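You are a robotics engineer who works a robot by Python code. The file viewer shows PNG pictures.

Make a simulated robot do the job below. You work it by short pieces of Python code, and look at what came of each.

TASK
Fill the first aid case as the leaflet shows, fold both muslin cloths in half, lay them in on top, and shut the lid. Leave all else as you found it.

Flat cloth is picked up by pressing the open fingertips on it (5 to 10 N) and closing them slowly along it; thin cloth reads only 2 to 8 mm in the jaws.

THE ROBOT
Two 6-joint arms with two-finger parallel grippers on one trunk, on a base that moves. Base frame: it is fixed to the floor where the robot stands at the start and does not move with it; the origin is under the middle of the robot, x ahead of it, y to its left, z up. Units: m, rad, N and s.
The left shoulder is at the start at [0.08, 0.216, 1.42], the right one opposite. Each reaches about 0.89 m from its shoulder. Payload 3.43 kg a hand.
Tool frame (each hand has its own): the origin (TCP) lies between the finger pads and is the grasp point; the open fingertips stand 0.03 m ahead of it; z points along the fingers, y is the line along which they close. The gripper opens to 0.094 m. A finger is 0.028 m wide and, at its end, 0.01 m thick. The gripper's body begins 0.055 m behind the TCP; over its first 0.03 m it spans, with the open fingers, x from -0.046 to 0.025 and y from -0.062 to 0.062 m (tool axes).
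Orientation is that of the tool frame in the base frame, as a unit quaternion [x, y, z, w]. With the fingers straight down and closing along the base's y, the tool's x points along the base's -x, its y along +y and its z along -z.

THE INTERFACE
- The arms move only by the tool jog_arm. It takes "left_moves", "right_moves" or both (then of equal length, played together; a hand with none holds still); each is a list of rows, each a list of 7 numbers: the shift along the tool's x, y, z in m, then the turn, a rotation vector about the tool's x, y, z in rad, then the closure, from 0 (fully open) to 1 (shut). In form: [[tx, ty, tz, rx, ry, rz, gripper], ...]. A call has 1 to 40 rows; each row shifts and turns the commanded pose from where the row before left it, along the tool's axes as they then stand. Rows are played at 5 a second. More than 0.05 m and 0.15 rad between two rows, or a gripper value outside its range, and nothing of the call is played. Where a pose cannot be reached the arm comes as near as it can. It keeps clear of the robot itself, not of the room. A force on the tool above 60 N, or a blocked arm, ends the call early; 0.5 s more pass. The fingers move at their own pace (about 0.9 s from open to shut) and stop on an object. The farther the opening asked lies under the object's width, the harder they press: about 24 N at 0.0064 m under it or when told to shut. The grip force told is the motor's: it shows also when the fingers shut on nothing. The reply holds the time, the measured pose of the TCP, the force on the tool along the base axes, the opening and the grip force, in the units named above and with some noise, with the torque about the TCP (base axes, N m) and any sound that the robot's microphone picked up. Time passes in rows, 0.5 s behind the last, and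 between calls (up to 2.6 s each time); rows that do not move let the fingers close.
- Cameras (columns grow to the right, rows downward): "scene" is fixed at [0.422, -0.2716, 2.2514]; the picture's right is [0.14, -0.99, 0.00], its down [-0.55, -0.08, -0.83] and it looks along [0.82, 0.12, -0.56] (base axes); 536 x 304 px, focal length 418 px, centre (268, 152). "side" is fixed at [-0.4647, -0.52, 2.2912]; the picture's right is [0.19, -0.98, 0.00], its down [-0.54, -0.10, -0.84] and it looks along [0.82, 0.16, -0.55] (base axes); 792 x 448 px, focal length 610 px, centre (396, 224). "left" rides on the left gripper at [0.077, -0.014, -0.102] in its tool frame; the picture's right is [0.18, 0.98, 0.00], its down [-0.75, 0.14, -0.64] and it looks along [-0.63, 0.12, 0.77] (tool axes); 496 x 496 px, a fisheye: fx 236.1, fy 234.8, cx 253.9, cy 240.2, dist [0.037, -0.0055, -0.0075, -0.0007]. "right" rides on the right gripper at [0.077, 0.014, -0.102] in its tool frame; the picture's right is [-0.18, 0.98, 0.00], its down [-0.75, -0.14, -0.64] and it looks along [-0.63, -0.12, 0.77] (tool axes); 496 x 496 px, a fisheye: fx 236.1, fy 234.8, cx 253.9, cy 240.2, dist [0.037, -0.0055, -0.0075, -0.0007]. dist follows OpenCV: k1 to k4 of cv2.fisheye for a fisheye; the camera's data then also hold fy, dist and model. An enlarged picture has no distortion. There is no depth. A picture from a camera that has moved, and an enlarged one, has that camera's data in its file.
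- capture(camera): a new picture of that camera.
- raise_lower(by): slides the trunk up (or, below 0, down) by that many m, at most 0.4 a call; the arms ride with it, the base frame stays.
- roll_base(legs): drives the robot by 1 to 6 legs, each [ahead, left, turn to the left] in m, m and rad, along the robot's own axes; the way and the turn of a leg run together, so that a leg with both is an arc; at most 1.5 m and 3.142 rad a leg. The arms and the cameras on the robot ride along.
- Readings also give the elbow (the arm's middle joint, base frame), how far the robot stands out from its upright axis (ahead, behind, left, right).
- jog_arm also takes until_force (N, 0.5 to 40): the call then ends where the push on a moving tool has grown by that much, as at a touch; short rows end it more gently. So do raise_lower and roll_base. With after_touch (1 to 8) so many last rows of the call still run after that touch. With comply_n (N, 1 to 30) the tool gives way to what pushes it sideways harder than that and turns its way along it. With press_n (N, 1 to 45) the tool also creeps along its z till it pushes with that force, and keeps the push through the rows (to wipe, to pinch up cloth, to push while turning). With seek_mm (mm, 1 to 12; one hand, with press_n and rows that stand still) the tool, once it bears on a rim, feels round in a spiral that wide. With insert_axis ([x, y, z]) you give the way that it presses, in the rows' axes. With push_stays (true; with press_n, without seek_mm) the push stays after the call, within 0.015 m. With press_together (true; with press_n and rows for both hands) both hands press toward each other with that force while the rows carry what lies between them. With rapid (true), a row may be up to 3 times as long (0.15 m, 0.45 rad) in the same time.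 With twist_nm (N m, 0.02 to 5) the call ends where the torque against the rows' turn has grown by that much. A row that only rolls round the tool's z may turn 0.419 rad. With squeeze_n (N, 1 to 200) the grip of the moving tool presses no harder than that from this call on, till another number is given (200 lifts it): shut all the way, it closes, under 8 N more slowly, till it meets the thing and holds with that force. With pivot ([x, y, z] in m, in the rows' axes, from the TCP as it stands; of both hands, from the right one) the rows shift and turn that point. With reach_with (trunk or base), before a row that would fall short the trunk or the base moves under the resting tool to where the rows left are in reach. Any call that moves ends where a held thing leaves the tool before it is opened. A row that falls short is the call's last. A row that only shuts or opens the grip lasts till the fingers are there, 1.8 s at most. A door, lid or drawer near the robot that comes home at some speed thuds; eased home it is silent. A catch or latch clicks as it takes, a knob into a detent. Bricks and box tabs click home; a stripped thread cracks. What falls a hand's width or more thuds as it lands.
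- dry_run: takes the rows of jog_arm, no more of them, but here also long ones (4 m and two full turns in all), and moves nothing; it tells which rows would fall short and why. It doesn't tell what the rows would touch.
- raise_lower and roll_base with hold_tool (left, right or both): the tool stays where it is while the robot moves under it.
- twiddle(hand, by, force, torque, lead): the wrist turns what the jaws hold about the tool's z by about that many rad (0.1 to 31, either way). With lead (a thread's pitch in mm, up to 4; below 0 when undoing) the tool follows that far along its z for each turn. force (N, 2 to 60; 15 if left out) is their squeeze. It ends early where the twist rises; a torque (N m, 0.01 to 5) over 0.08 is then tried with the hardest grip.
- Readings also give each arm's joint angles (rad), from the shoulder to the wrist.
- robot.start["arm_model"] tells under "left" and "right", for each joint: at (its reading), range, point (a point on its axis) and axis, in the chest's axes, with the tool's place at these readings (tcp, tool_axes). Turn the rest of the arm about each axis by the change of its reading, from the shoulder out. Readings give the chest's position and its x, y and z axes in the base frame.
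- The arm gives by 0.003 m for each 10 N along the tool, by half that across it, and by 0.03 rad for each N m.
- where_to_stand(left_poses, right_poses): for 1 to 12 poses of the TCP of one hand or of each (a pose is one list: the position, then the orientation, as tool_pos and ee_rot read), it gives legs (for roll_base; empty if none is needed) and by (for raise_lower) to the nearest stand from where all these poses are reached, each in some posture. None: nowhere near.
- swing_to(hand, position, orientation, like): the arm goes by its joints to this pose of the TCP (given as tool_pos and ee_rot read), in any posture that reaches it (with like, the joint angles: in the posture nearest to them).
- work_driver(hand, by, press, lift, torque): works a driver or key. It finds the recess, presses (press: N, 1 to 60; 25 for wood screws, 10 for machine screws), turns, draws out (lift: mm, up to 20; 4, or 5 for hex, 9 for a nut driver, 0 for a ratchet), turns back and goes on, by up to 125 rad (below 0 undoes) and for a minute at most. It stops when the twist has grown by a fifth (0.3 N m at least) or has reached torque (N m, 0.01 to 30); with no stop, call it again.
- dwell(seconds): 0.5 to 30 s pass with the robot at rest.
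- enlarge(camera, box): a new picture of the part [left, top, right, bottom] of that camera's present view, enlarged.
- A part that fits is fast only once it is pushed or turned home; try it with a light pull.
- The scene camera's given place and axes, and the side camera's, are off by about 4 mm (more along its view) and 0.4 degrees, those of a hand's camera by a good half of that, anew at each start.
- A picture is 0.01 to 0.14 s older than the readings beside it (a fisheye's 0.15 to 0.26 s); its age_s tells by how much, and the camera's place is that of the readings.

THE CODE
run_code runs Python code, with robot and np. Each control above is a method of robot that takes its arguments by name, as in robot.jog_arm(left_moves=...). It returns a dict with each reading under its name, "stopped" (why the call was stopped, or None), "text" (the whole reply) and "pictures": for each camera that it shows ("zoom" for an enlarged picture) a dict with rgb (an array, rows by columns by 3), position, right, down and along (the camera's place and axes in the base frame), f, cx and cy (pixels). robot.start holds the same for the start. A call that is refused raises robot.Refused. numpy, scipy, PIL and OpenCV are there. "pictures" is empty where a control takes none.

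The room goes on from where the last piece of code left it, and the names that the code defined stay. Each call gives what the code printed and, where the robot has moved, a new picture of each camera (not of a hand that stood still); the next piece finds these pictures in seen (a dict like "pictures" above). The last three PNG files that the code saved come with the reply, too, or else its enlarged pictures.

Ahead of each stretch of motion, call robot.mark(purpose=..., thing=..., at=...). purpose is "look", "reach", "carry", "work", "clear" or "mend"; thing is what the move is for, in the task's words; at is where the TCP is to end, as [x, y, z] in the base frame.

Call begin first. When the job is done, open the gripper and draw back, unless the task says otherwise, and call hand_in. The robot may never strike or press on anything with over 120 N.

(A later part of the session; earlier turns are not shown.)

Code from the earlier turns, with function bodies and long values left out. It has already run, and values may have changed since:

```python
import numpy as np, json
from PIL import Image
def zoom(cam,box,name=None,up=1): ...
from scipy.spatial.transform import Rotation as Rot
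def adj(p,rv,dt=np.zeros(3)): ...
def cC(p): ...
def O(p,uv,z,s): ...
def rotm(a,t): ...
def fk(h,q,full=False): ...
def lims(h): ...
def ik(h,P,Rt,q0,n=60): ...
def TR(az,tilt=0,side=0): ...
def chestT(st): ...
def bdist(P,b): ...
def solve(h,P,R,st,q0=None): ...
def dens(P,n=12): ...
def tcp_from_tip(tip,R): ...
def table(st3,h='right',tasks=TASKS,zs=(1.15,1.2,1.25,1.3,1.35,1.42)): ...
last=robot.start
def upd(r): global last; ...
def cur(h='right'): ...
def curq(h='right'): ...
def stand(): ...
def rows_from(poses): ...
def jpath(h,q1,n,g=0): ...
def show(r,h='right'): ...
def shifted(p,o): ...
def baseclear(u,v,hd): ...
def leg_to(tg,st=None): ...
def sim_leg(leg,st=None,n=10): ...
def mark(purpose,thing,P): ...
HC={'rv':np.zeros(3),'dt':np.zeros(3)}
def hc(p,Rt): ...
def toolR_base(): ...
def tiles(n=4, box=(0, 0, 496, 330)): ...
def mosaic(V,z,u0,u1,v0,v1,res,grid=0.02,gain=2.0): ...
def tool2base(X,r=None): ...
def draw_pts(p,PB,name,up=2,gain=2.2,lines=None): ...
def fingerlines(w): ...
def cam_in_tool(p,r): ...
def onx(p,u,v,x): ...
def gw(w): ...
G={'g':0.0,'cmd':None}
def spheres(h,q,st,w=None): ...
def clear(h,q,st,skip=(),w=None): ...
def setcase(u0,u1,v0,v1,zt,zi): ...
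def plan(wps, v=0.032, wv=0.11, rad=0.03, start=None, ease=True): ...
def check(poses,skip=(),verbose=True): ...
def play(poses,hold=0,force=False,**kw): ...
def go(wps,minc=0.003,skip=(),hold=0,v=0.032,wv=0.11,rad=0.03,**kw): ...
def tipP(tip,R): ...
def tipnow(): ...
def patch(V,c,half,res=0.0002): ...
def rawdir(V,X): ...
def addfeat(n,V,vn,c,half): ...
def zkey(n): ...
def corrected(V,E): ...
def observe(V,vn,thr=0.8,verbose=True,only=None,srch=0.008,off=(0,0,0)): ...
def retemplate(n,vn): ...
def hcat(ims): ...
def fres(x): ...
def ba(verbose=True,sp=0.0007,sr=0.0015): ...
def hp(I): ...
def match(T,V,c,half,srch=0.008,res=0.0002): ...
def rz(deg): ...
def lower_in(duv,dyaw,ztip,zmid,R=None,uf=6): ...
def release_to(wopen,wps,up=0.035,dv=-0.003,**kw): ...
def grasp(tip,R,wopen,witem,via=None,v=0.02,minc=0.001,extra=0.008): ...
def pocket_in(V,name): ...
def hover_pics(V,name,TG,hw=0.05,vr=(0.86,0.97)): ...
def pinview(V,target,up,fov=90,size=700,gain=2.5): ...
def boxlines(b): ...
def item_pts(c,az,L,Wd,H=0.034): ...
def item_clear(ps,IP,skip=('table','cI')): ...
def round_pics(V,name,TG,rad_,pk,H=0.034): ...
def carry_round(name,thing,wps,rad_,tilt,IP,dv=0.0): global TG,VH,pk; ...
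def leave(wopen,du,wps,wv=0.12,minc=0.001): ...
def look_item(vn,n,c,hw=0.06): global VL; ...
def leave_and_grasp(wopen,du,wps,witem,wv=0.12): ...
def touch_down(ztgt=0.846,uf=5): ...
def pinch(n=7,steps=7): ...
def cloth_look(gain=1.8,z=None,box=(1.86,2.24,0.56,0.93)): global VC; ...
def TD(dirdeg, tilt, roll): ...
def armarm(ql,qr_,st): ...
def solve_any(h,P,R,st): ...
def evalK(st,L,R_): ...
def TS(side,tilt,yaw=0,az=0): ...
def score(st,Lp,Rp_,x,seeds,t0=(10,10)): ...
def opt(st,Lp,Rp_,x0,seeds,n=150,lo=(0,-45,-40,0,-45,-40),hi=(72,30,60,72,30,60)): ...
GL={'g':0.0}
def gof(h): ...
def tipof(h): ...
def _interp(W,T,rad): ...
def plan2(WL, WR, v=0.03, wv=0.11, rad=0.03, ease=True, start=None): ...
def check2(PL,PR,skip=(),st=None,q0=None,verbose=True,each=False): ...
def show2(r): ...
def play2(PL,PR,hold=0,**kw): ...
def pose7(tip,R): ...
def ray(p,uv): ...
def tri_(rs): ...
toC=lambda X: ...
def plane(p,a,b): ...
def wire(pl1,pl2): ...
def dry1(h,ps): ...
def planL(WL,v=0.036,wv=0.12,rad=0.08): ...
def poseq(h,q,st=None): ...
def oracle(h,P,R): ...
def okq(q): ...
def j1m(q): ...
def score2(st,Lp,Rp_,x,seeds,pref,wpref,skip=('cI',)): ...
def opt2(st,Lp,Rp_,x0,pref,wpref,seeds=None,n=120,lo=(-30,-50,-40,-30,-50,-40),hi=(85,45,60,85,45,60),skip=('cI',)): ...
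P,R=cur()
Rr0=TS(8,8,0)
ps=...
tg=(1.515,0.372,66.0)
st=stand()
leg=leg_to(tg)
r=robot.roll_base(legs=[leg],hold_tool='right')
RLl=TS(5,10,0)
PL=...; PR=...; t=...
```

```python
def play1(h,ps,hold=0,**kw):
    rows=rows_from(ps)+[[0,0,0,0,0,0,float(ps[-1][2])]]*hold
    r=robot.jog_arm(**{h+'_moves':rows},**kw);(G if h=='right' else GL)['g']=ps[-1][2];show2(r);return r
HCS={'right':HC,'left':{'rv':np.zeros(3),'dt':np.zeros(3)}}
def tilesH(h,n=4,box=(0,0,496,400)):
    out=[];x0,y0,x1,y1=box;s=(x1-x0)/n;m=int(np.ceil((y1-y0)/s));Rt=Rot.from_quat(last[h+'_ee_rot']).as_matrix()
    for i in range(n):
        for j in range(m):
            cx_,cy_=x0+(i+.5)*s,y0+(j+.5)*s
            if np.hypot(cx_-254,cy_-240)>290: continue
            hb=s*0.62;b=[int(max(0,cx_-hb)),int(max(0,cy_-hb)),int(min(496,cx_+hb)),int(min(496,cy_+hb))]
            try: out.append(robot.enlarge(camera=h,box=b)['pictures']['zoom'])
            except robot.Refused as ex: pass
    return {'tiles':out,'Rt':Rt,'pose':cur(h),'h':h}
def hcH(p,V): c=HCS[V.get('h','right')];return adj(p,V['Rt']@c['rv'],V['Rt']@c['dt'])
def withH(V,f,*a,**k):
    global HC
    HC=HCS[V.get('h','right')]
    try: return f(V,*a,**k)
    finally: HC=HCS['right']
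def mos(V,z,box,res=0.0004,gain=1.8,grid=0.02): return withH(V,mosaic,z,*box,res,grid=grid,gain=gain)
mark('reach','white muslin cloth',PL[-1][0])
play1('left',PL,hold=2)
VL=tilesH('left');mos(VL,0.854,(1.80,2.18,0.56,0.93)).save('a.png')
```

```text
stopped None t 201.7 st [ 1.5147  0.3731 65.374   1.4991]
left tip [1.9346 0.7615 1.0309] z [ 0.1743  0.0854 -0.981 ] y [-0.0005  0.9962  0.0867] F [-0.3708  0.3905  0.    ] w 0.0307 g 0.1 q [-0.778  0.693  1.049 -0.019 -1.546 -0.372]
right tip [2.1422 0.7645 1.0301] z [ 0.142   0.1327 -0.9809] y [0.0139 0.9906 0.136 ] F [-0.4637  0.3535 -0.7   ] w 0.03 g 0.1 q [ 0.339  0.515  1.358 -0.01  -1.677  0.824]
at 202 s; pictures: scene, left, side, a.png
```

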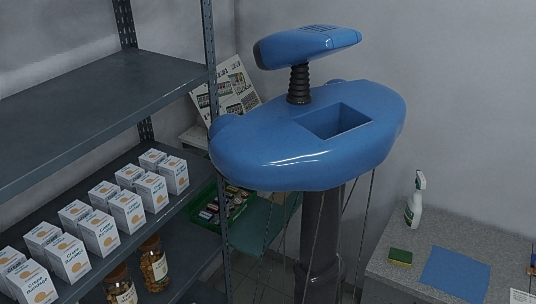

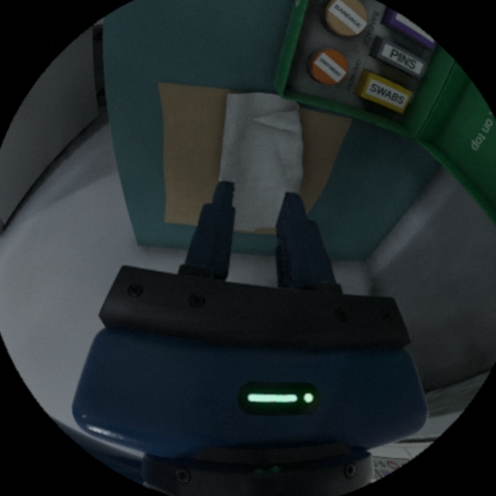

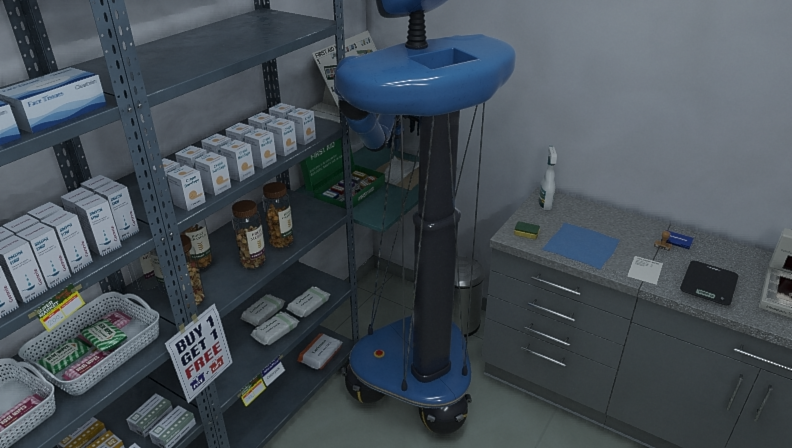

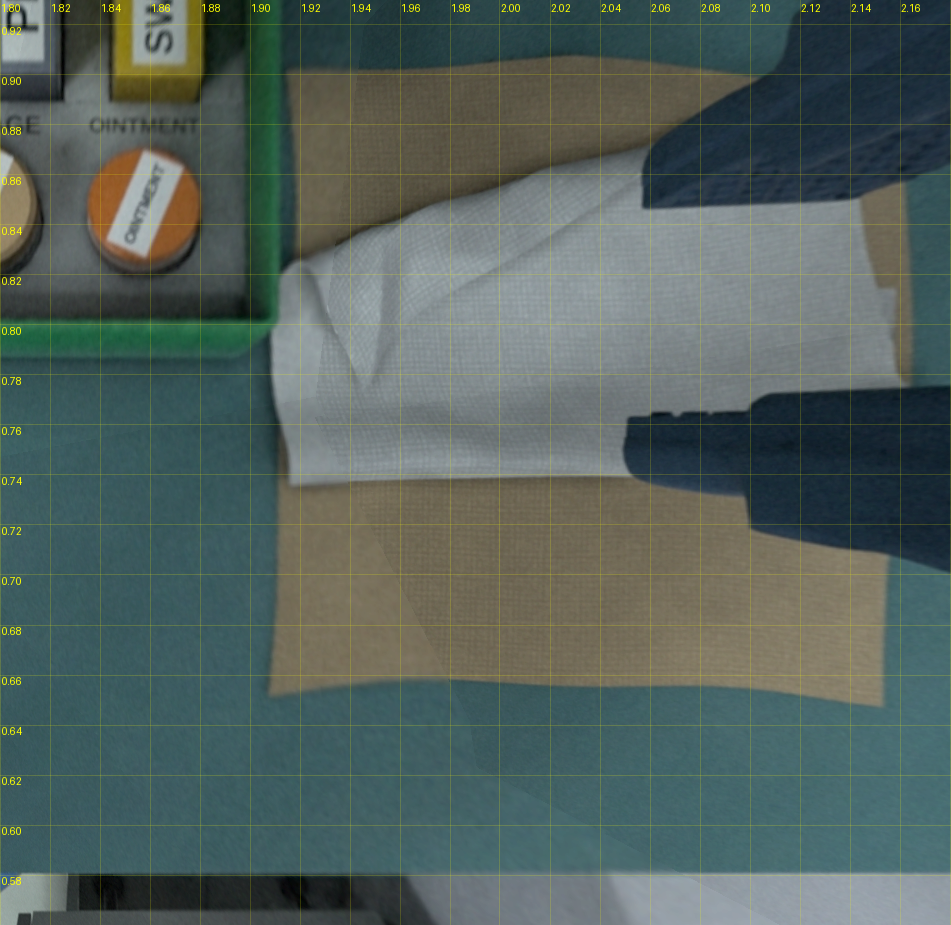

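```python
s0=stand()
KF={'P':((1.928,0.765,0.851),(2.14,0.772,0.851),(0,0,0,0,5,0),(0,0,0,0,5,0),(30,10,10,30,3,10)),
    'K2':((1.91,0.79,1.035),(2.12,0.79,1.035),(25,10,0,25,10,0),(25,5,0,25,5,0),(.3,.5,1,.3,.5,1)),
    'K23':((1.78,0.87,1.04),(1.99,0.87,1.04),(45,0,0,45,5,0),(45,0,0,45,0,0),(.3,.5,1,.3,.5,1)),
    'K3':((1.648,0.945,1.01),(1.858,0.945,1.01),(72,-17,0,50,0,0),(50,0,0,50,0,0),(.3,.5,1,.3,.5,1)),
    'K34':((1.648,0.885,0.955),(1.858,0.885,0.955),(55,-12,0,45,0,0),(50,0,0,45,0,0),(.3,.5,1,.3,.5,1)),
    'K4':((1.648,0.825,0.905),(1.858,0.825,0.905),(35,-10,0,35,0,0),(35,0,0,35,0,0),(.3,.5,1,.3,.5,1))}
for z in (1.32,1.35,1.38):
    st=(*s0[:3],z);print(z)
    for k,(Lp,Rp_,x0,pref,wp) in KF.items():
        x,b=opt2(st,Lp,Rp_,x0,pref,wp,n=250);print(' ',k,x,b[1],np.round(b[2][0],2),np.round(b[2][1],2))
```

```text
1.32
  P [ 0.  0. -2. -0.  4.  1.] (0.0, (0.014, 'cF:finger'), (0.062, 'wallu:hand'), 0.046, np.float64(0.26), np.float64(0.14)) [-0.76  0.87  0.72  0.   -1.59 -0.41] [ 0.31  0.64  1.15 -0.05 -1.75  0.81]
  K2 [25. 16. -0. 30. 12. -1.] (0.0, (0.059, 'rack:upper'), (0.097, 'wallu:hand'), 0.057, np.float64(0.15), np.float64(0.1)) [-0.83  0.67  1.61 -0.32 -1.86 -0.54] [ 0.37  0.52  1.87  0.21 -1.86  0.96]
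  K23 [47.  0. -2. 45. -0.  0.] (0.0, (0.057, 'rack:upper'), (0.091, 'ledge:hand'), 0.059, np.float64(0.19), np.float64(0.18)) [-0.77  0.46  1.86 -0.77 -1.82 -0.8 ] [ 0.19  0.42  1.96  0.43 -1.68  1.15]
  K3 [ 83. -22.  -7.  61.  -8.  -8.] (0.0, (0.025, 'lid2:finger'), (0.023, 'lid2:finger'), 0.047, np.float64(0.6), np.float64(0.32)) [-0.66  0.14  1.76 -1.39 -1.41 -0.41] [-0.13  0.23  1.94  0.31 -1.15  1.36]
  K34 [ 50. -13.   1.  41. -10.  -0.] (0.0, (0.025, 'rack:cam'), (0.043, 'cR:finger'), 0.053, np.float64(0.22), np.float64(0.3)) [-0.68  0.18  1.94 -0.91 -1.79 -0.71] [-0.05  0.25  1.93  0.41 -1.55  1.26]
  K4 [41. -7.  5. 20. -4. -0.] (0.0, (0.005, 'cF:finger'), (0.016, 'cF:finger'), 0.055, np.float64(0.15), np.float64(0.25)) [-0.74  0.08  1.99 -0.74 -1.85 -0.57] [-0.11  0.25  1.91  0.18 -1.85  1.32]
1.35
  P [ 0.  0. -2. -1.  6. -1.] (0.0, (0.014, 'cF:finger'), (0.066, 'wallu:hand'), 0.042, np.float64(0.36), np.float64(0.14)) [-0.76  0.91  0.56  0.   -1.47 -0.41] [ 0.29  0.62  1.09 -0.1  -1.65  0.86]
  K2 [25. 10. -1. 32.  5.  1.] (0.0, (0.062, 'rack:upper'), (0.082, 'wallu:hand'), 0.069, np.float64(0.16), np.float64(0.08)) [-0.84  0.69  1.5  -0.35 -1.85 -0.51] [ 0.43  0.52  1.77  0.37 -1.83  0.9 ]
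  K23 [46.  1. -1. 49. -0. -1.] (0.0, (0.056, 'rack:fore'), (0.098, 'ledge:hand'), 0.06, np.float64(0.23), np.float64(0.19)) [-0.76  0.41  1.84 -0.72 -1.78 -0.74] [ 0.2   0.32  1.95  0.45 -1.51  1.12]
  K3 [84. -7.  9. 53. -3. -2.] (0.0, (0.025, 'lid2:finger'), (0.021, 'lid2:finger'), 0.054, np.float64(0.61), np.float64(0.32)) [-0.67  0.13  1.67 -1.42 -1.4  -0.27] [-0.15  0.27  1.88  0.25 -1.25  1.34]
  K34 [ 55. -10.   3.  42.  -4.   1.] (0.0, (0.025, 'rack:cam'), (0.044, 'cR:finger'), 0.042, np.float64(0.33), np.float64(0.28)) [-0.7   0.12  1.86 -0.96 -1.68 -0.55] [-0.08  0.18  1.92  0.32 -1.42  1.24]
  K4 [31. -6.  3. 19. -7.  2.] (0.0, (0.009, 'rack:cam'), (0.016, 'cF:finger'), 0.06, np.float64(0.16), np.float64(0.33)) [-0.66  0.08  1.96 -0.56 -1.85 -0.62] [-0.08  0.24  1.82  0.24 -1.79  1.25]
1.38
  P [ 1.  0. -3.  0.  5. -1.] (0.0, (0.014, 'cR:finger'), (0.063, 'wallu:hand'), 0.046, np.float64(0.25), np.float64(0.13)) [-0.77  0.99  0.29 -0.01 -1.27 -0.43] [ 0.31  0.63  0.99 -0.06 -1.56  0.85]
  K2 [22.  9. -1. 28.  4.  1.] (0.0, (0.059, 'rack:upper'), (0.08, 'wallu:hand'), 0.07, np.float64(0.19), np.float64(0.1)) [-0.83  0.67  1.43 -0.32 -1.81 -0.47] [ 0.41  0.51  1.7   0.33 -1.82  0.87]
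  K23 [45.  1.  0. 45.  1.  0.] (0.0, (0.056, 'rack:fore'), (0.091, 'ledge:hand'), 0.053, np.float64(0.27), np.float64(0.19)) [-0.77  0.39  1.77 -0.73 -1.74 -0.66] [ 0.18  0.31  1.9   0.4  -1.52  1.09]
  K3 [ 81. -15.   0.  52.   0.  -0.] (0.0, (0.025, 'lid2:finger'), (0.02, 'lid2:finger'), 0.05, np.float64(0.62), np.float64(0.32)) [-0.66  0.13  1.62 -1.39 -1.38 -0.24] [-0.16  0.24  1.82  0.22 -1.19  1.32]
  K34 [ 55. -15.  -0.  45.  -4.   5.] (0.0, (0.028, 'rack:cam'), (0.043, 'cR:finger'), 0.045, np.float64(0.36), np.float64(0.28)) [-0.71  0.11  1.77 -0.97 -1.64 -0.51] [-0.05  0.14  1.84  0.41 -1.3   1.1 ]
  K4 [26. -8.  2. 11. -1.  1.] (0.0, (0.012, 'cF:finger'), (0.019, 'cF:finger'), 0.042, np.float64(0.16), np.float64(0.36)) [-0.63  0.11  1.87 -0.49 -1.85 -0.61] [-0.16  0.28  1.71  0.07 -1.8   1.31]
at 202 s; pictures: none, as the robot has not moved
```

```python
s0=stand()
for dz in (0,-0.07,-0.14):
    st=(*s0[:3],s0[3]+dz);print(dz,clear('left',curq('left'),st,w=0.03),clear('right',curq('right'),st,w=0.03))
mark('reach','white muslin cloth',cur('left')[0]-[0,0,0.14])
r=robot.raise_lower(by=-0.14);show2(r)
VL=tilesH('left');VR=tilesH('right')
hcat([mos(VL,0.855,(1.86,2.02,0.69,0.87),0.0003,grid=0.01),mos(VR,0.855,(2.06,2.20,0.69,0.87),0.0003,grid=0.01)]).save('a.png')
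```

```text
0 (0.046, 'rack:upper') (0.067, 'wallu:hand')
-0.07 (0.046, 'rack:upper') (0.067, 'wallu:hand')
-0.14 (0.019, 'cF:finger') (0.067, 'wallu:hand')
stopped None t 203.9 st [ 1.5149  0.3731 65.374   1.3597]
left tip [1.9342 0.7616 0.8909] z [ 0.1738  0.0876 -0.9809] y [-0.0026  0.9961  0.0885] F [0.3724 0.6865 1.8   ] w 0.0307 g 0.1 q [-0.778  0.691  1.051 -0.019 -1.546 -0.372]
right tip [2.1425 0.7649 0.8904] z [ 0.142   0.1327 -0.9809] y [0.0139 0.9906 0.136 ] F [-0.9841  0.0386 -1.    ] w 0.03 g 0.0 q [ 0.339  0.515  1.354 -0.01  -1.674  0.826]
at 204 s; pictures: scene, right, left, side, a.png
```

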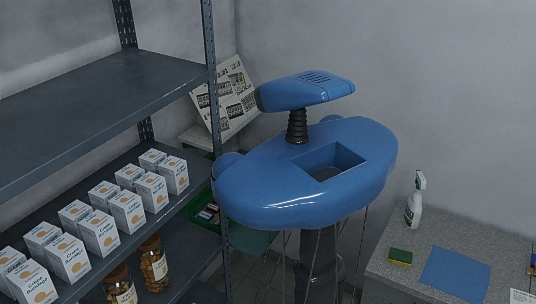

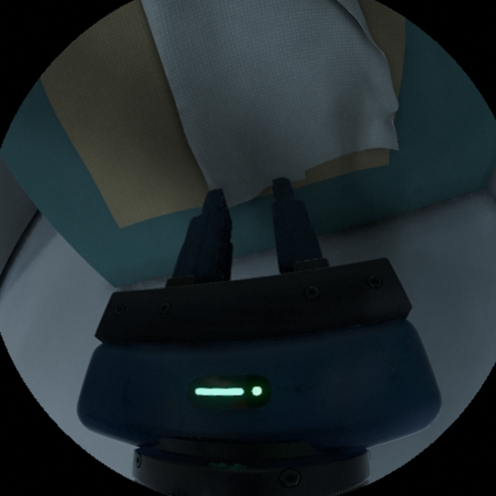

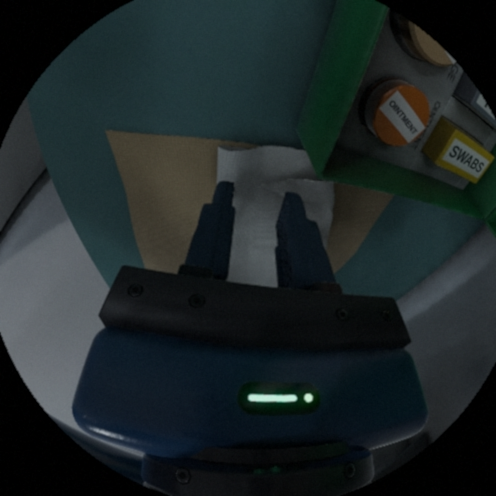

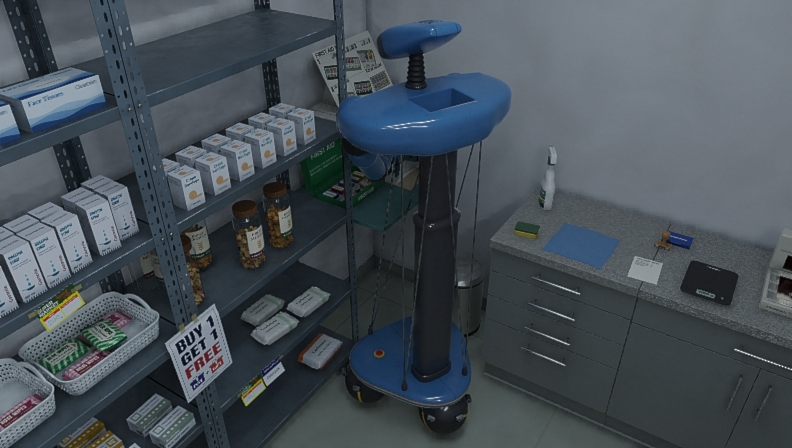

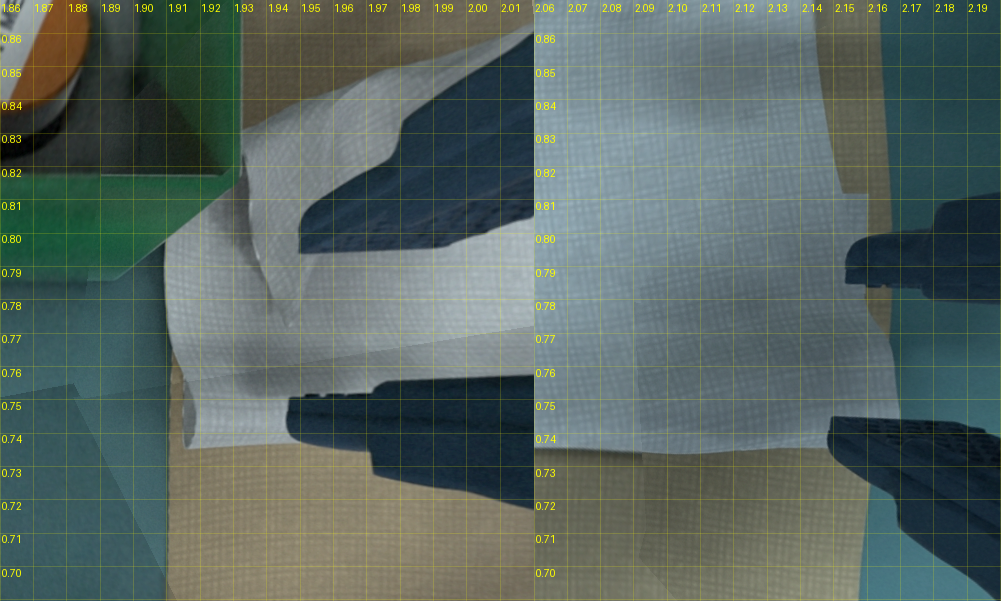

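```python
def go2(WL,WR,hold=0,minc=0.004,skip=('cI',),**kw):
    pk={k:kw.pop(k) for k in ('v','wv','rad','ease') if k in kw}
    PL,PR=plan2(WL,WR,**pk);e,c,aa,_=check2(PL,PR,skip=skip)
    t=robot.dry_run(left_moves=rows_from(PL),right_moves=rows_from(PR))['text']
    if e>0.002 or c<minc or aa<0.02 or not t.startswith('every'): print('NOT PLAYED',t[:400]);return None
    return play2(PL,PR,hold,**kw)
def pinch2(n=6.5,steps=6,pre=4):
    def rows(g0): return [[0,0,0,0,0,0,float(g0)]]*pre+[[0,0,0,0,0,0,float(g)] for g in np.linspace(g0,1,steps+1)[1:]]+[[0,0,0,0,0,0,1.0]]*2
    r=robot.jog_arm(left_moves=rows(GL['g']),right_moves=rows(G['g']),press_n=n);GL['g']=G['g']=1.0;show2(r);return r
RLp,RRp=TS(0,1,-2),TS(0,5,0)
mark('reach','white muslin cloth',tipP((1.927,0.765,0.853),RLp))
r=go2([((1.928,0.765,0.875),RLp,gw(0.027)),((1.927,0.765,0.857),RLp,gw(0.027))],[((2.135,0.773,0.875),RRp,gw(0.03)),((2.135,0.773,0.857),RRp,gw(0.03))],v=0.012,wv=0.07,rad=0.01)
if r is not None and r['stopped'] is None:
    mark('work','white muslin cloth',tipP((1.927,0.765,0.853),RLp));pinch2()
```

```text
rows 7 arm-arm (0.042, 4) max step [array([0.009, 0.056]), array([0.009, 0.045])]
left ik 0.0002 (0.013, 'cR:finger', 5) jm 0.45 q [-0.76  0.88  0.61  0.01 -1.47 -0.42]
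right ik 0.0002 (0.067, 'wallu:hand', 0) jm 0.31 q [ 0.3   0.61  1.1  -0.07 -1.65  0.84]
stopped None t 205.9 st [ 1.5148  0.3732 65.374   1.3597]
left tip [1.9272 0.7651 0.8563] z [ 0.0211 -0.0045 -0.9998] y [ 0.0362  0.9993 -0.0037] F [-0.259   0.6503  1.5   ] w 0.0247 g 0.1 q [-0.757  0.876  0.607  0.012 -1.466 -0.422]
right tip [2.1348 0.7728 0.8566] z [ 0.087   0.0022 -0.9962] y [0.0055 1.     0.0027] F [ 0.185  -0.4645  1.1   ] w 0.03 g 0.0 q [ 0.297  0.609  1.101 -0.065 -1.651  0.841]
stopped None t 210.2 st [ 1.5131  0.3718 65.378   1.3598]
left tip [1.9275 0.7648 0.8519] z [ 0.0217  0.0038 -0.9998] y [0.0361 0.9993 0.0045] F [-0.5188  0.7621  7.3   ] w 0.0019 g 24.8 q [-0.759  0.892  0.559  0.003 -1.431 -0.419]
right tip [2.1348 0.7723 0.8534] z [ 0.0894  0.0009 -0.996 ] y [-0.0003  1.      0.0008] F [-1.6895  0.1882  6.2   ] w 0.0019 g 23.7 q [ 0.297  0.613  1.082 -0.065 -1.634  0.838]
at 210 s; pictures: scene, right, left, side
```

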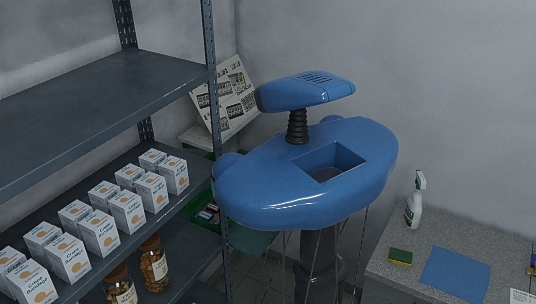

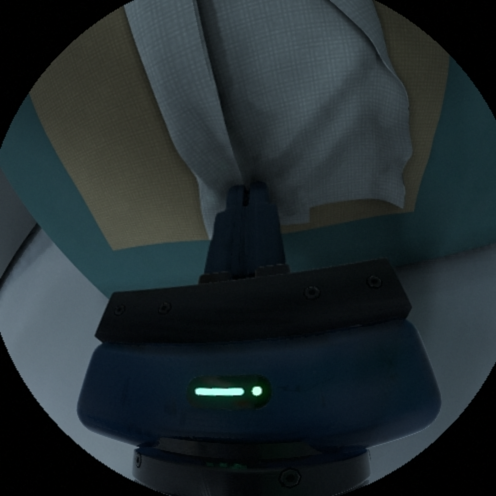

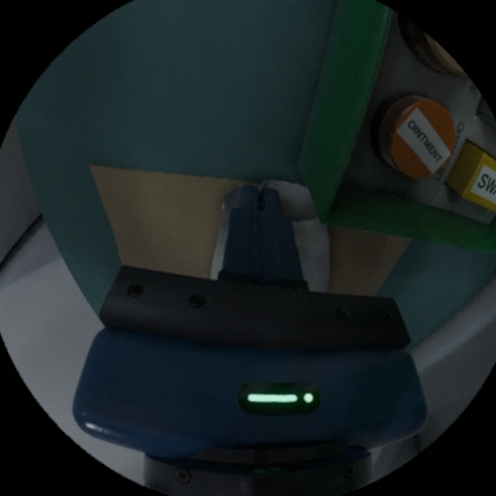

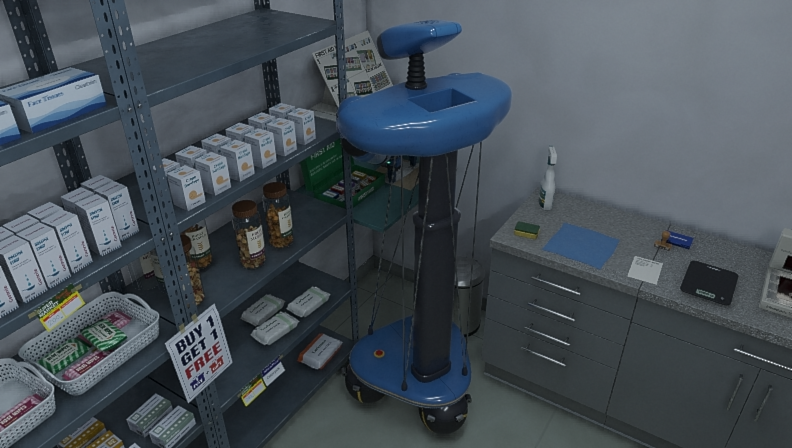

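```python
WL=[((1.93,0.765,0.90),TS(3,4,-1),1),((1.928,0.772,0.97),TS(13,9,-1),1),((1.915,0.79,1.035),TS(25,10,-1),1)]
WR=[((2.137,0.77,0.90),TS(5,6,0),1),((2.136,0.774,0.97),TS(18,7,0),1),((2.123,0.79,1.035),TS(32,5,1),1)]
mark('work','white muslin cloth',tipP(WL[-1][0],WL[-1][1]))
r=go2(WL,WR,hold=3,v=0.02,wv=0.08)
VL=tilesH('left');VR=tilesH('right')
def pv(V,target,up=(0,0,1),fov=90,size=600,gain=2.2):
    p=withH(V,pinview,target,up,fov,size);return Image.fromarray((np.clip(p['rgb']/255*gain,0,1)**0.85*255).astype(np.uint8)),p
hcat([pv(VL,(1.98,0.79,0.93),fov=80)[0],pv(VR,(2.06,0.79,0.93),up=(0,1,0.3),fov=100)[0]]).save('a.png')
zs=zoom('side',[360,130,450,220],None);draw_pts(zs,None,'b.png',up=1)
```

```text
rows 12 arm-arm (0.042, 0) max step [array([0.018, 0.056]), array([0.018, 0.067])]
left ik 0.0001 (0.014, 'cF:finger', 0) jm 0.20 q [-0.85  0.69  1.46 -0.36 -1.81 -0.5 ]
right ik 0.0001 (0.069, 'wallu:hand', 0) jm 0.21 q [ 0.43  0.51  1.75  0.37 -1.79  0.88]
stopped None t 213.2 st [ 1.5149  0.3732 65.374   1.3597]
left tip [1.9161 0.7909 1.0305] z [ 0.1758  0.4077 -0.896 ] y [0.015  0.909  0.4166] F [2.4336 0.6463 0.6   ] w 0.0019 g 24.3 q [-0.845  0.686  1.45  -0.354 -1.81  -0.49 ]
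right tip [2.1244 0.7905 1.0315] z [ 0.0799  0.5287 -0.8451] y [-0.01    0.8482  0.5296] F [-2.2281  0.1891 -0.7   ] w 0.0019 g 23.4 q [ 0.431  0.499  1.751  0.367 -1.789  0.885]
at 213 s; pictures: scene, right, left, side, a.png, b.png
```

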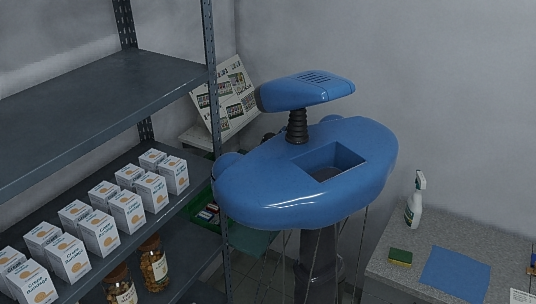

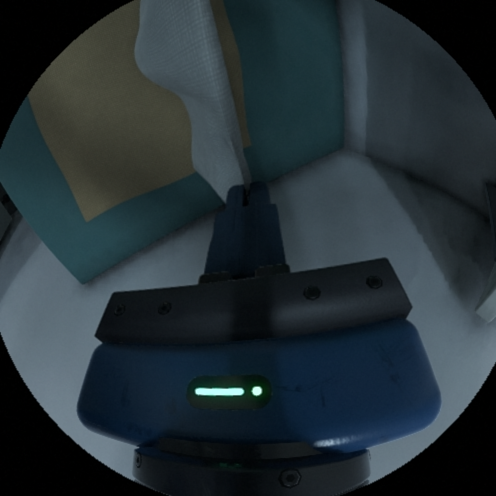

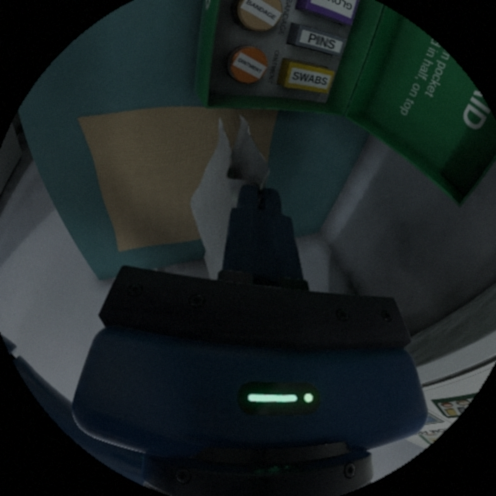

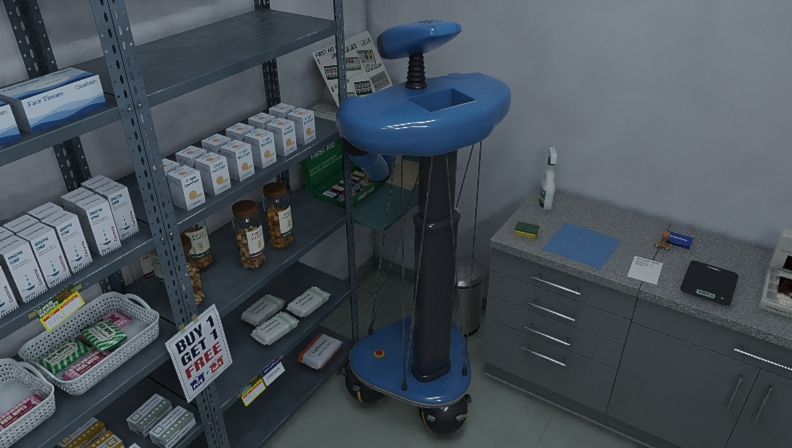

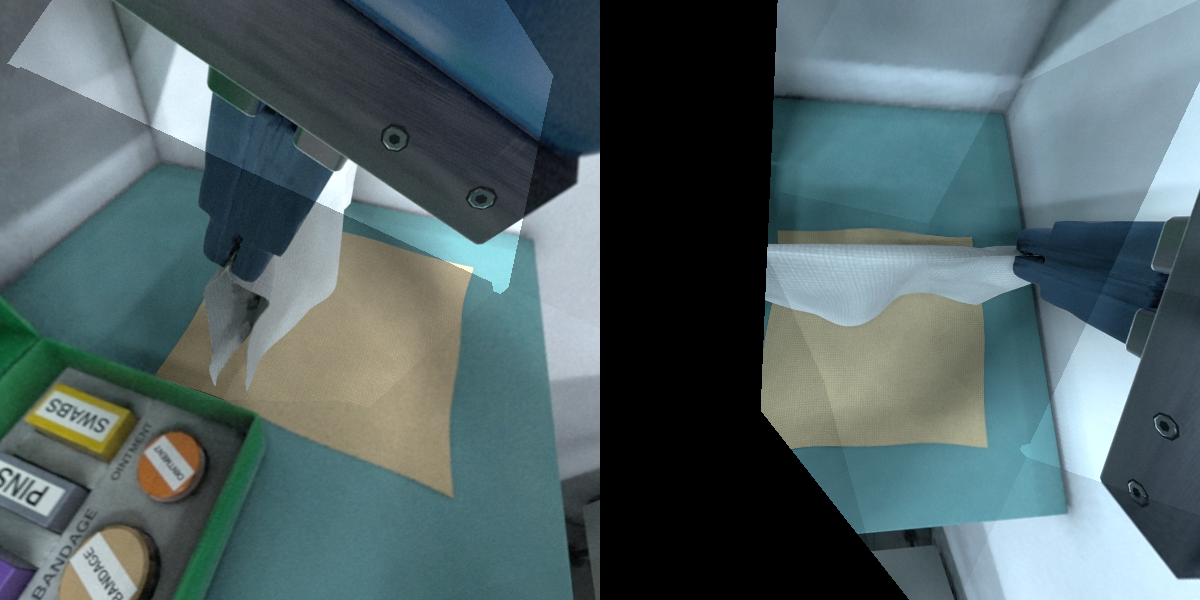

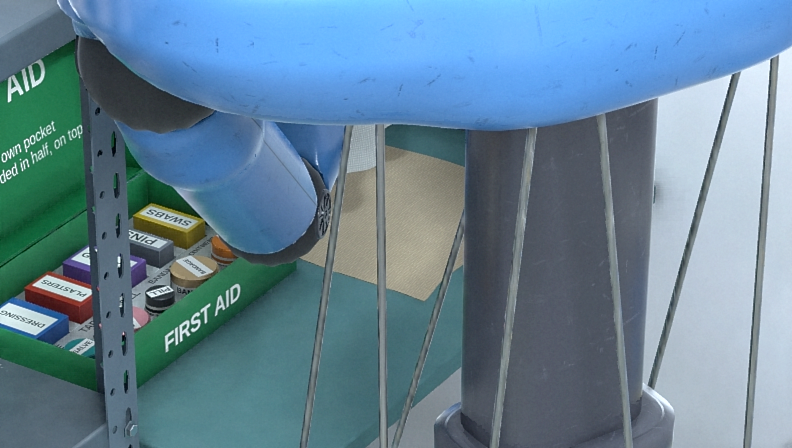

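```python
SP=0.207
def both(uL,v,z,aL,aR,g=1,sp=None): return ((uL,v,z),TS(*aL),g),((uL+(sp or SP),v,z),TS(*aR),g)
def keys(*ks): return [k[0] for k in ks],[k[1] for k in ks]
K23=both(1.79,0.865,1.048,(46,0,-1),(46,0,0));K3a=both(1.69,0.92,1.04,(67,-11,0),(51,0,0));K3=both(1.65,0.935,1.02,(76,-15,0),(52,0,0))
K34=both(1.65,0.88,0.955,(54,-14,0),(42,-4,0));K4=both(1.65,0.822,0.905,(28,-10,2),(16,-3,1))
PL,PR=plan2(*keys(K23,K3a,K3,K34,K4),v=0.022,wv=0.08);check2(PL,PR,skip=('cI',),each=True)
print(robot.dry_run(left_moves=rows_from(PL),right_moves=rows_from(PR))['text'][:300])
```

```text
0 0.0 (0.062, 'rack:upper') [-0.84  0.69  1.45 -0.36 -1.81 -0.49] 0.0 (0.079, 'wallu:hand') [ 0.43  0.5   1.75  0.37 -1.79  0.89] 0.066
1 0.0001 (0.062, 'rack:upper') [-0.84  0.67  1.47 -0.38 -1.82 -0.5 ] 0.0001 (0.086, 'wallu:hand') [ 0.42  0.49  1.76  0.37 -1.78  0.9 ] 0.066
2 0.0 (0.06, 'rack:upper') [-0.84  0.64  1.52 -0.43 -1.83 -0.53] 0.0 (0.099, 'wallu:hand') [ 0.4   0.47  1.79  0.39 -1.77  0.93] 0.066
3 0.0 (0.059, 'rack:upper') [-0.83  0.61  1.57 -0.49 -1.83 -0.56] 0.0 (0.117, 'wallu:hand') [ 0.37  0.45  1.82  0.4  -1.74  0.96] 0.064
4 0.0 (0.058, 'rack:upper') [-0.83  0.57  1.62 -0.55 -1.83 -0.6 ] 0.0 (0.119, 'ledge:hand') [ 0.34  0.42  1.85  0.42 -1.72  0.99] 0.061
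5 0.0 (0.058, 'rack:upper') [-0.82  0.54  1.67 -0.61 -1.83 -0.63] 0.0 (0.112, 'ledge:hand') [ 0.3   0.4   1.88  0.43 -1.68  1.02] 0.059
6 0.0 (0.059, 'rack:upper') [-0.81  0.5   1.71 -0.67 -1.82 -0.66] 0.0 (0.105, 'ledge:hand') [ 0.27  0.38  1.9   0.44 -1.65  1.05] 0.056
7 0.0 (0.06, 'rack:upper') [-0.8   0.47  1.75 -0.72 -1.8  -0.69] 0.0 (0.098, 'ledge:hand') [ 0.23  0.36  1.92  0.44 -1.61  1.08] 0.054
8 0.0 (0.062, 'rack:upper') [-0.79  0.43  1.79 -0.78 -1.77 -0.71] 0.0 (0.091, 'ledge:hand') [ 0.19  0.34  1.93  0.44 -1.57  1.11] 0.051
9 0.0 (0.058, 'rack:fore') [-0.78  0.39  1.8  -0.85 -1.74 -0.7 ] 0.0 (0.084, 'ledge:hand') [ 0.15  0.33  1.95  0.41 -1.54  1.14] 0.046
10 0.0 (0.053, 'rack:fore') [-0.77  0.35  1.81 -0.92 -1.7  -0.69] 0.0 (0.079, 'ledge:hand') [ 0.1   0.31  1.95  0.39 -1.5   1.17] 0.042
11 0.0 (0.048, 'rack:fore') [-0.76  0.31  1.82 -0.99 -1.66 -0.67] 0.0 (0.074, 'ledge:hand') [ 0.05  0.3   1.95  0.36 -1.47  1.2 ] 0.038
12 0.0 (0.044, 'rack:fore') [-0.74  0.27  1.82 -1.05 -1.62 -0.64] 0.0 (0.066, 'lid2:finger') [ 0.    0.29  1.95  0.33 -1.43  1.23] 0.036
13 0.0 (0.04, 'rack:fore') [-0.72  0.24  1.81 -1.12 -1.57 -0.6 ] 0.0 (0.056, 'lid2:finger') [-0.05  0.28  1.95  0.3  -1.38  1.26] 0.035
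14 0.0 (0.035, 'rack:fore') [-0.7   0.19  1.8  -1.19 -1.52 -0.53] 0.0 (0.046, 'lid2:finger') [-0.09  0.27  1.93  0.27 -1.34  1.29] 0.037
15 0.0 (0.034, 'rack:fore') [-0.69  0.15  1.76 -1.27 -1.49 -0.45] 0.0 (0.04, 'lid2:finger') [-0.13  0.25  1.92  0.24 -1.29  1.31] 0.039
16 0.0 (0.032, 'rack:cam') [-0.69  0.14  1.77 -1.23 -1.51 -0.46] 0.0001 (0.043, 'lid2:finger') [-0.14  0.23  1.92  0.24 -1.3   1.32] 0.039
17 0.0 (0.031, 'rack:cam') [-0.7   0.13  1.79 -1.17 -1.55 -0.49] 0.0 (0.053, 'lid2:finger') [-0.13  0.22  1.92  0.26 -1.33  1.31] 0.037
18 0.0 (0.03, 'rack:cam') [-0.71  0.13  1.81 -1.1  -1.6  -0.52] 0.0 (0.063, 'lid1:finger') [-0.12  0.2   1.92  0.27 -1.35  1.29] 0.036
19 0.0 (0.03, 'rack:cam') [-0.71  0.12  1.82 -1.04 -1.64 -0.54] 0.0 (0.061, 'cR:finger') [-0.11  0.18  1.92  0.28 -1.37  1.28] 0.036
20 0.0 (0.029, 'rack:cam') [-0.72  0.12  1.83 -0.97 -1.69 -0.56] 0.0 (0.05, 'cR:finger') [-0.09  0.16  1.92  0.29 -1.4   1.26] 0.036
21 0.0 (0.028, 'rack:cam') [-0.71  0.12  1.85 -0.9  -1.73 -0.58] 0.0 (0.042, 'cR:finger') [-0.1   0.17  1.91  0.27 -1.47  1.27] 0.036
22 0.0 (0.027, 'rack:cam') [-0.71  0.12  1.86 -0.83 -1.77 -0.59] 0.0 (0.036, 'cR:finger') [-0.1   0.18  1.9   0.24 -1.54  1.28] 0.037
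23 0.0 (0.025, 'rack:cam') [-0.7   0.13  1.87 -0.76 -1.81 -0.6 ] 0.0 (0.03, 'cR:finger') [-0.11  0.2   1.89  0.22 -1.61  1.28] 0.037
24 0.0 (0.024, 'rack:cam') [-0.69  0.13  1.88 -0.69 -1.85 -0.61] 0.0 (0.026, 'cR:finger') [-0.11  0.21  1.86  0.19 -1.68  1.29] 0.038
25 0.0 (0.022, 'rack:cam') [-0.67  0.13  1.89 -0.62 -1.88 -0.62] 0.0 (0.024, 'cR:finger') [-0.12  0.23  1.84  0.17 -1.74  1.29] 0.038
26 0.0 (0.017, 'cF:finger') [-0.66  0.13  1.89 -0.57 -1.9  -0.62] 0.0 (0.024, 'cF:finger') [-0.12  0.24  1.82  0.15 -1.78  1.29] 0.038
27 0.0001 (0.014, 'cF:finger') [-0.66  0.13  1.89 -0.55 -1.91 -0.62] 0.0001 (0.021, 'cF:finger') [-0.13  0.24  1.81  0.14 -1.8   1.29] 0.039
rows 27 arm-arm (0.035, 13) max step [array([0.021, 0.078]), array([0.021, 0.078])]
left ik 0.0001 (0.014, 'cF:finger', 27) jm 0.09 q [-0.66  0.13  1.89 -0.55 -1.91 -0.62]
right ik 0.0001 (0.021, 'cF:finger', 27) jm 0.21 q [-0.13  0.24  1.81  0.14 -1.8   1.29]
every row is in reach
at 213 s; pictures: scene, side
```

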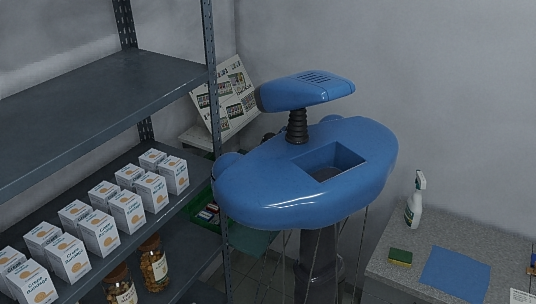

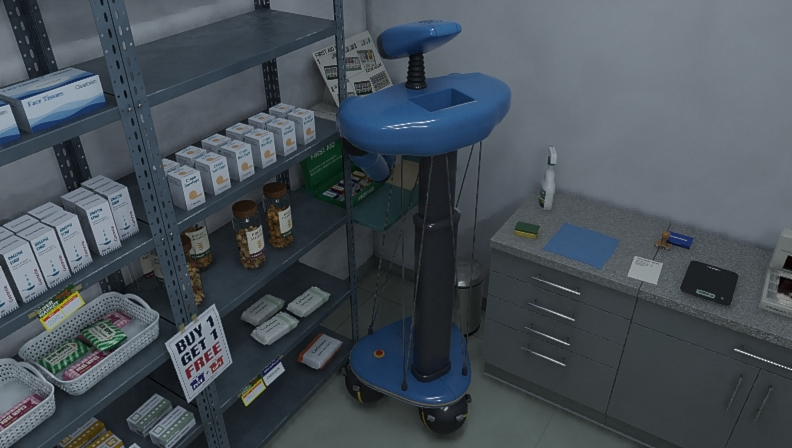

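```python
mark('carry','white muslin cloth',tipP(K3[0][0],K3[0][1]))
r=go2(*keys(K23,K3a,K3),hold=4,v=0.022,wv=0.08)
VL=tilesH('left');VR=tilesH('right')
a,pa=pv(VL,(1.68,0.92,0.93),fov=90);b,pb=pv(VR,(1.80,0.92,0.93),fov=100)
hcat([a,b]).save('a.png')
zs=zoom('side',[300,130,400,220],None);draw_pts(zs,None,'b.png',up=1)
zs=zoom('scene',[170,150,290,250],None);draw_pts(zs,None,'c.png',up=2)
```

```text
rows 17 arm-arm (0.035, 13) max step [array([0.02 , 0.075]), array([0.02 , 0.036])]
left ik 0.0002 (0.029, 'rack:fore', 17) jm 0.17 q [-0.68  0.14  1.76 -1.28 -1.47 -0.43]
right ik 0.0001 (0.035, 'lid2:finger', 17) jm 0.22 q [-0.15  0.25  1.91  0.23 -1.28  1.33]
stopped None t 217.6 st [ 1.5148  0.3733 65.374   1.3597]
left tip [1.6504 0.9356 1.0199] z [-0.2575  0.936  -0.24  ] y [-0.0008  0.2481  0.9687] F [1.2275 1.2423 2.8   ] w 0.0019 g 23.8 q [-0.677  0.147  1.761 -1.278 -1.471 -0.44 ]
right tip [1.856  0.9343 1.0204] z [-0.0024  0.7843 -0.6204] y [-0.      0.6204  0.7843] F [-2.0225  1.0244  1.8   ] w 0.0019 g 24.2 q [-0.152  0.251  1.916  0.229 -1.293  1.333]
at 218 s; pictures: scene, right, left, side, a.png, b.png, c.png
```

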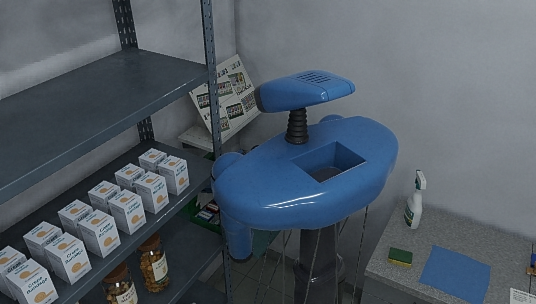

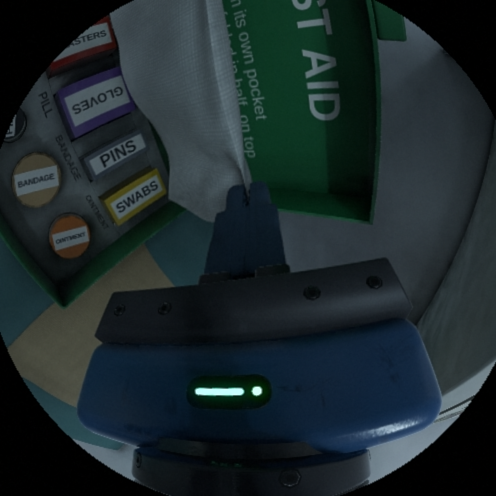

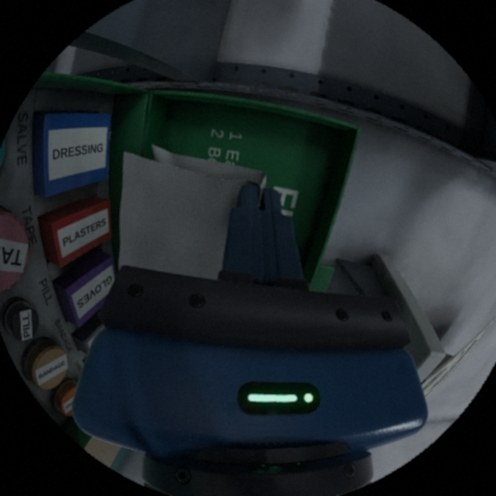

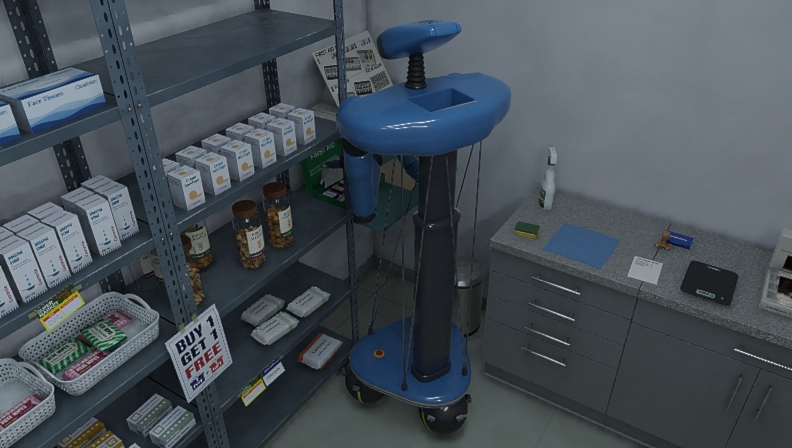

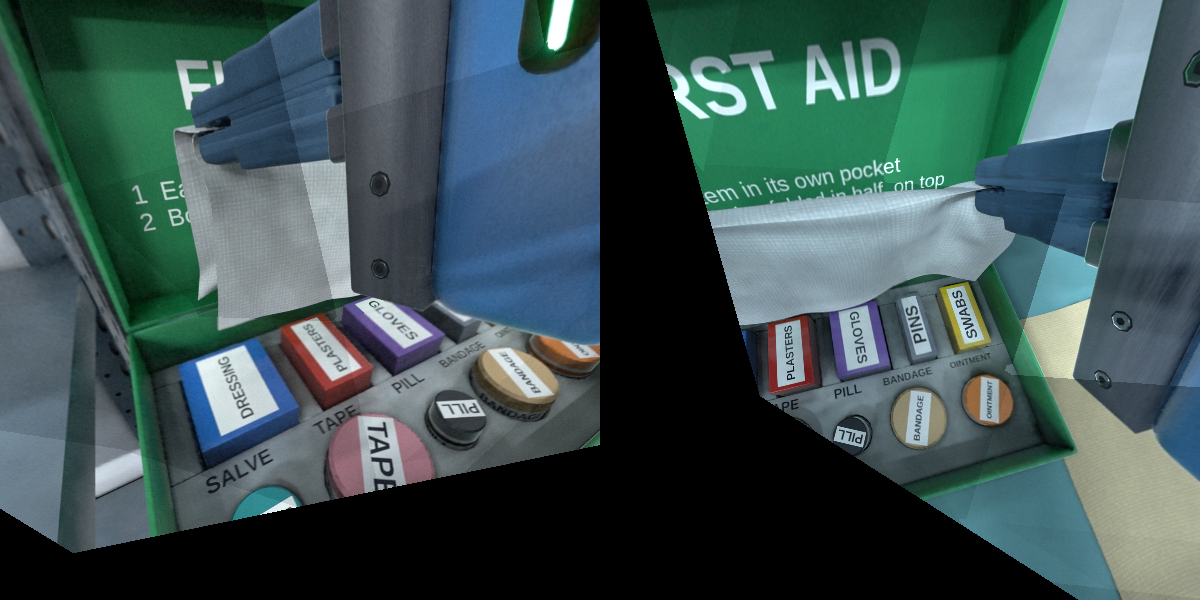

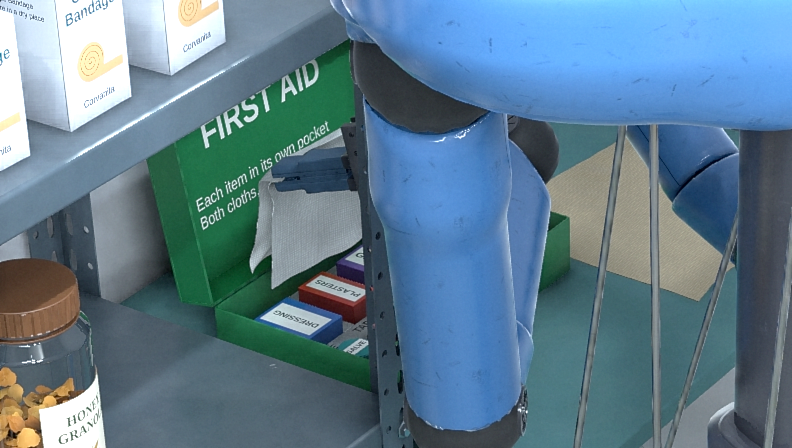

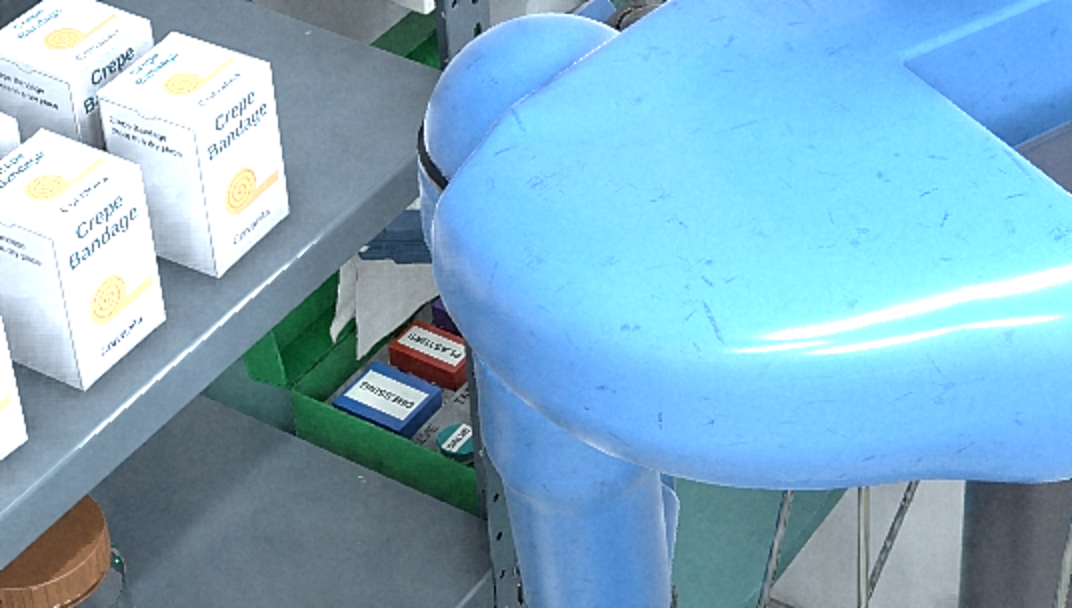

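```python
zs=zoom('side',[300,130,400,220],None)
for nm,a_,b_ in (('front',(219,330),(273,288)),('back',(199,299),(251,273))):
    print(nm,tri_([ray(pa,a_),ray(zs,b_)]))
for nm,uv in (('R front corner',(377,281)),('R edge',(412,232)),('bottom gloves',(275,300)),('bottom plasters',(190,320)),('bottom pins',(320,279))):
    o,d=ray(pb,uv);print(nm,[np.round(o+d*(z-o[2])/d[2],3).tolist() for z in (0.905,0.915)])
```

```text
front (array([1.6311, 0.9334, 0.9063]), np.float64(0.007051201842674361))
back (array([1.6247, 0.9516, 0.9206]), np.float64(0.0073246681607359145))
R front corner [[1.878, 0.933, 0.905], [1.873, 0.929, 0.915]]
R edge [[1.933, 0.979, 0.905], [1.926, 0.972, 0.915]]
bottom gloves [[1.781, 0.936, 0.905], [1.781, 0.932, 0.915]]
bottom plasters [[1.704, 0.935, 0.905], [1.708, 0.93, 0.915]]
bottom pins [[1.826, 0.948, 0.905], [1.824, 0.943, 0.915]]
at 218 s; pictures: 970_zoom.png
```

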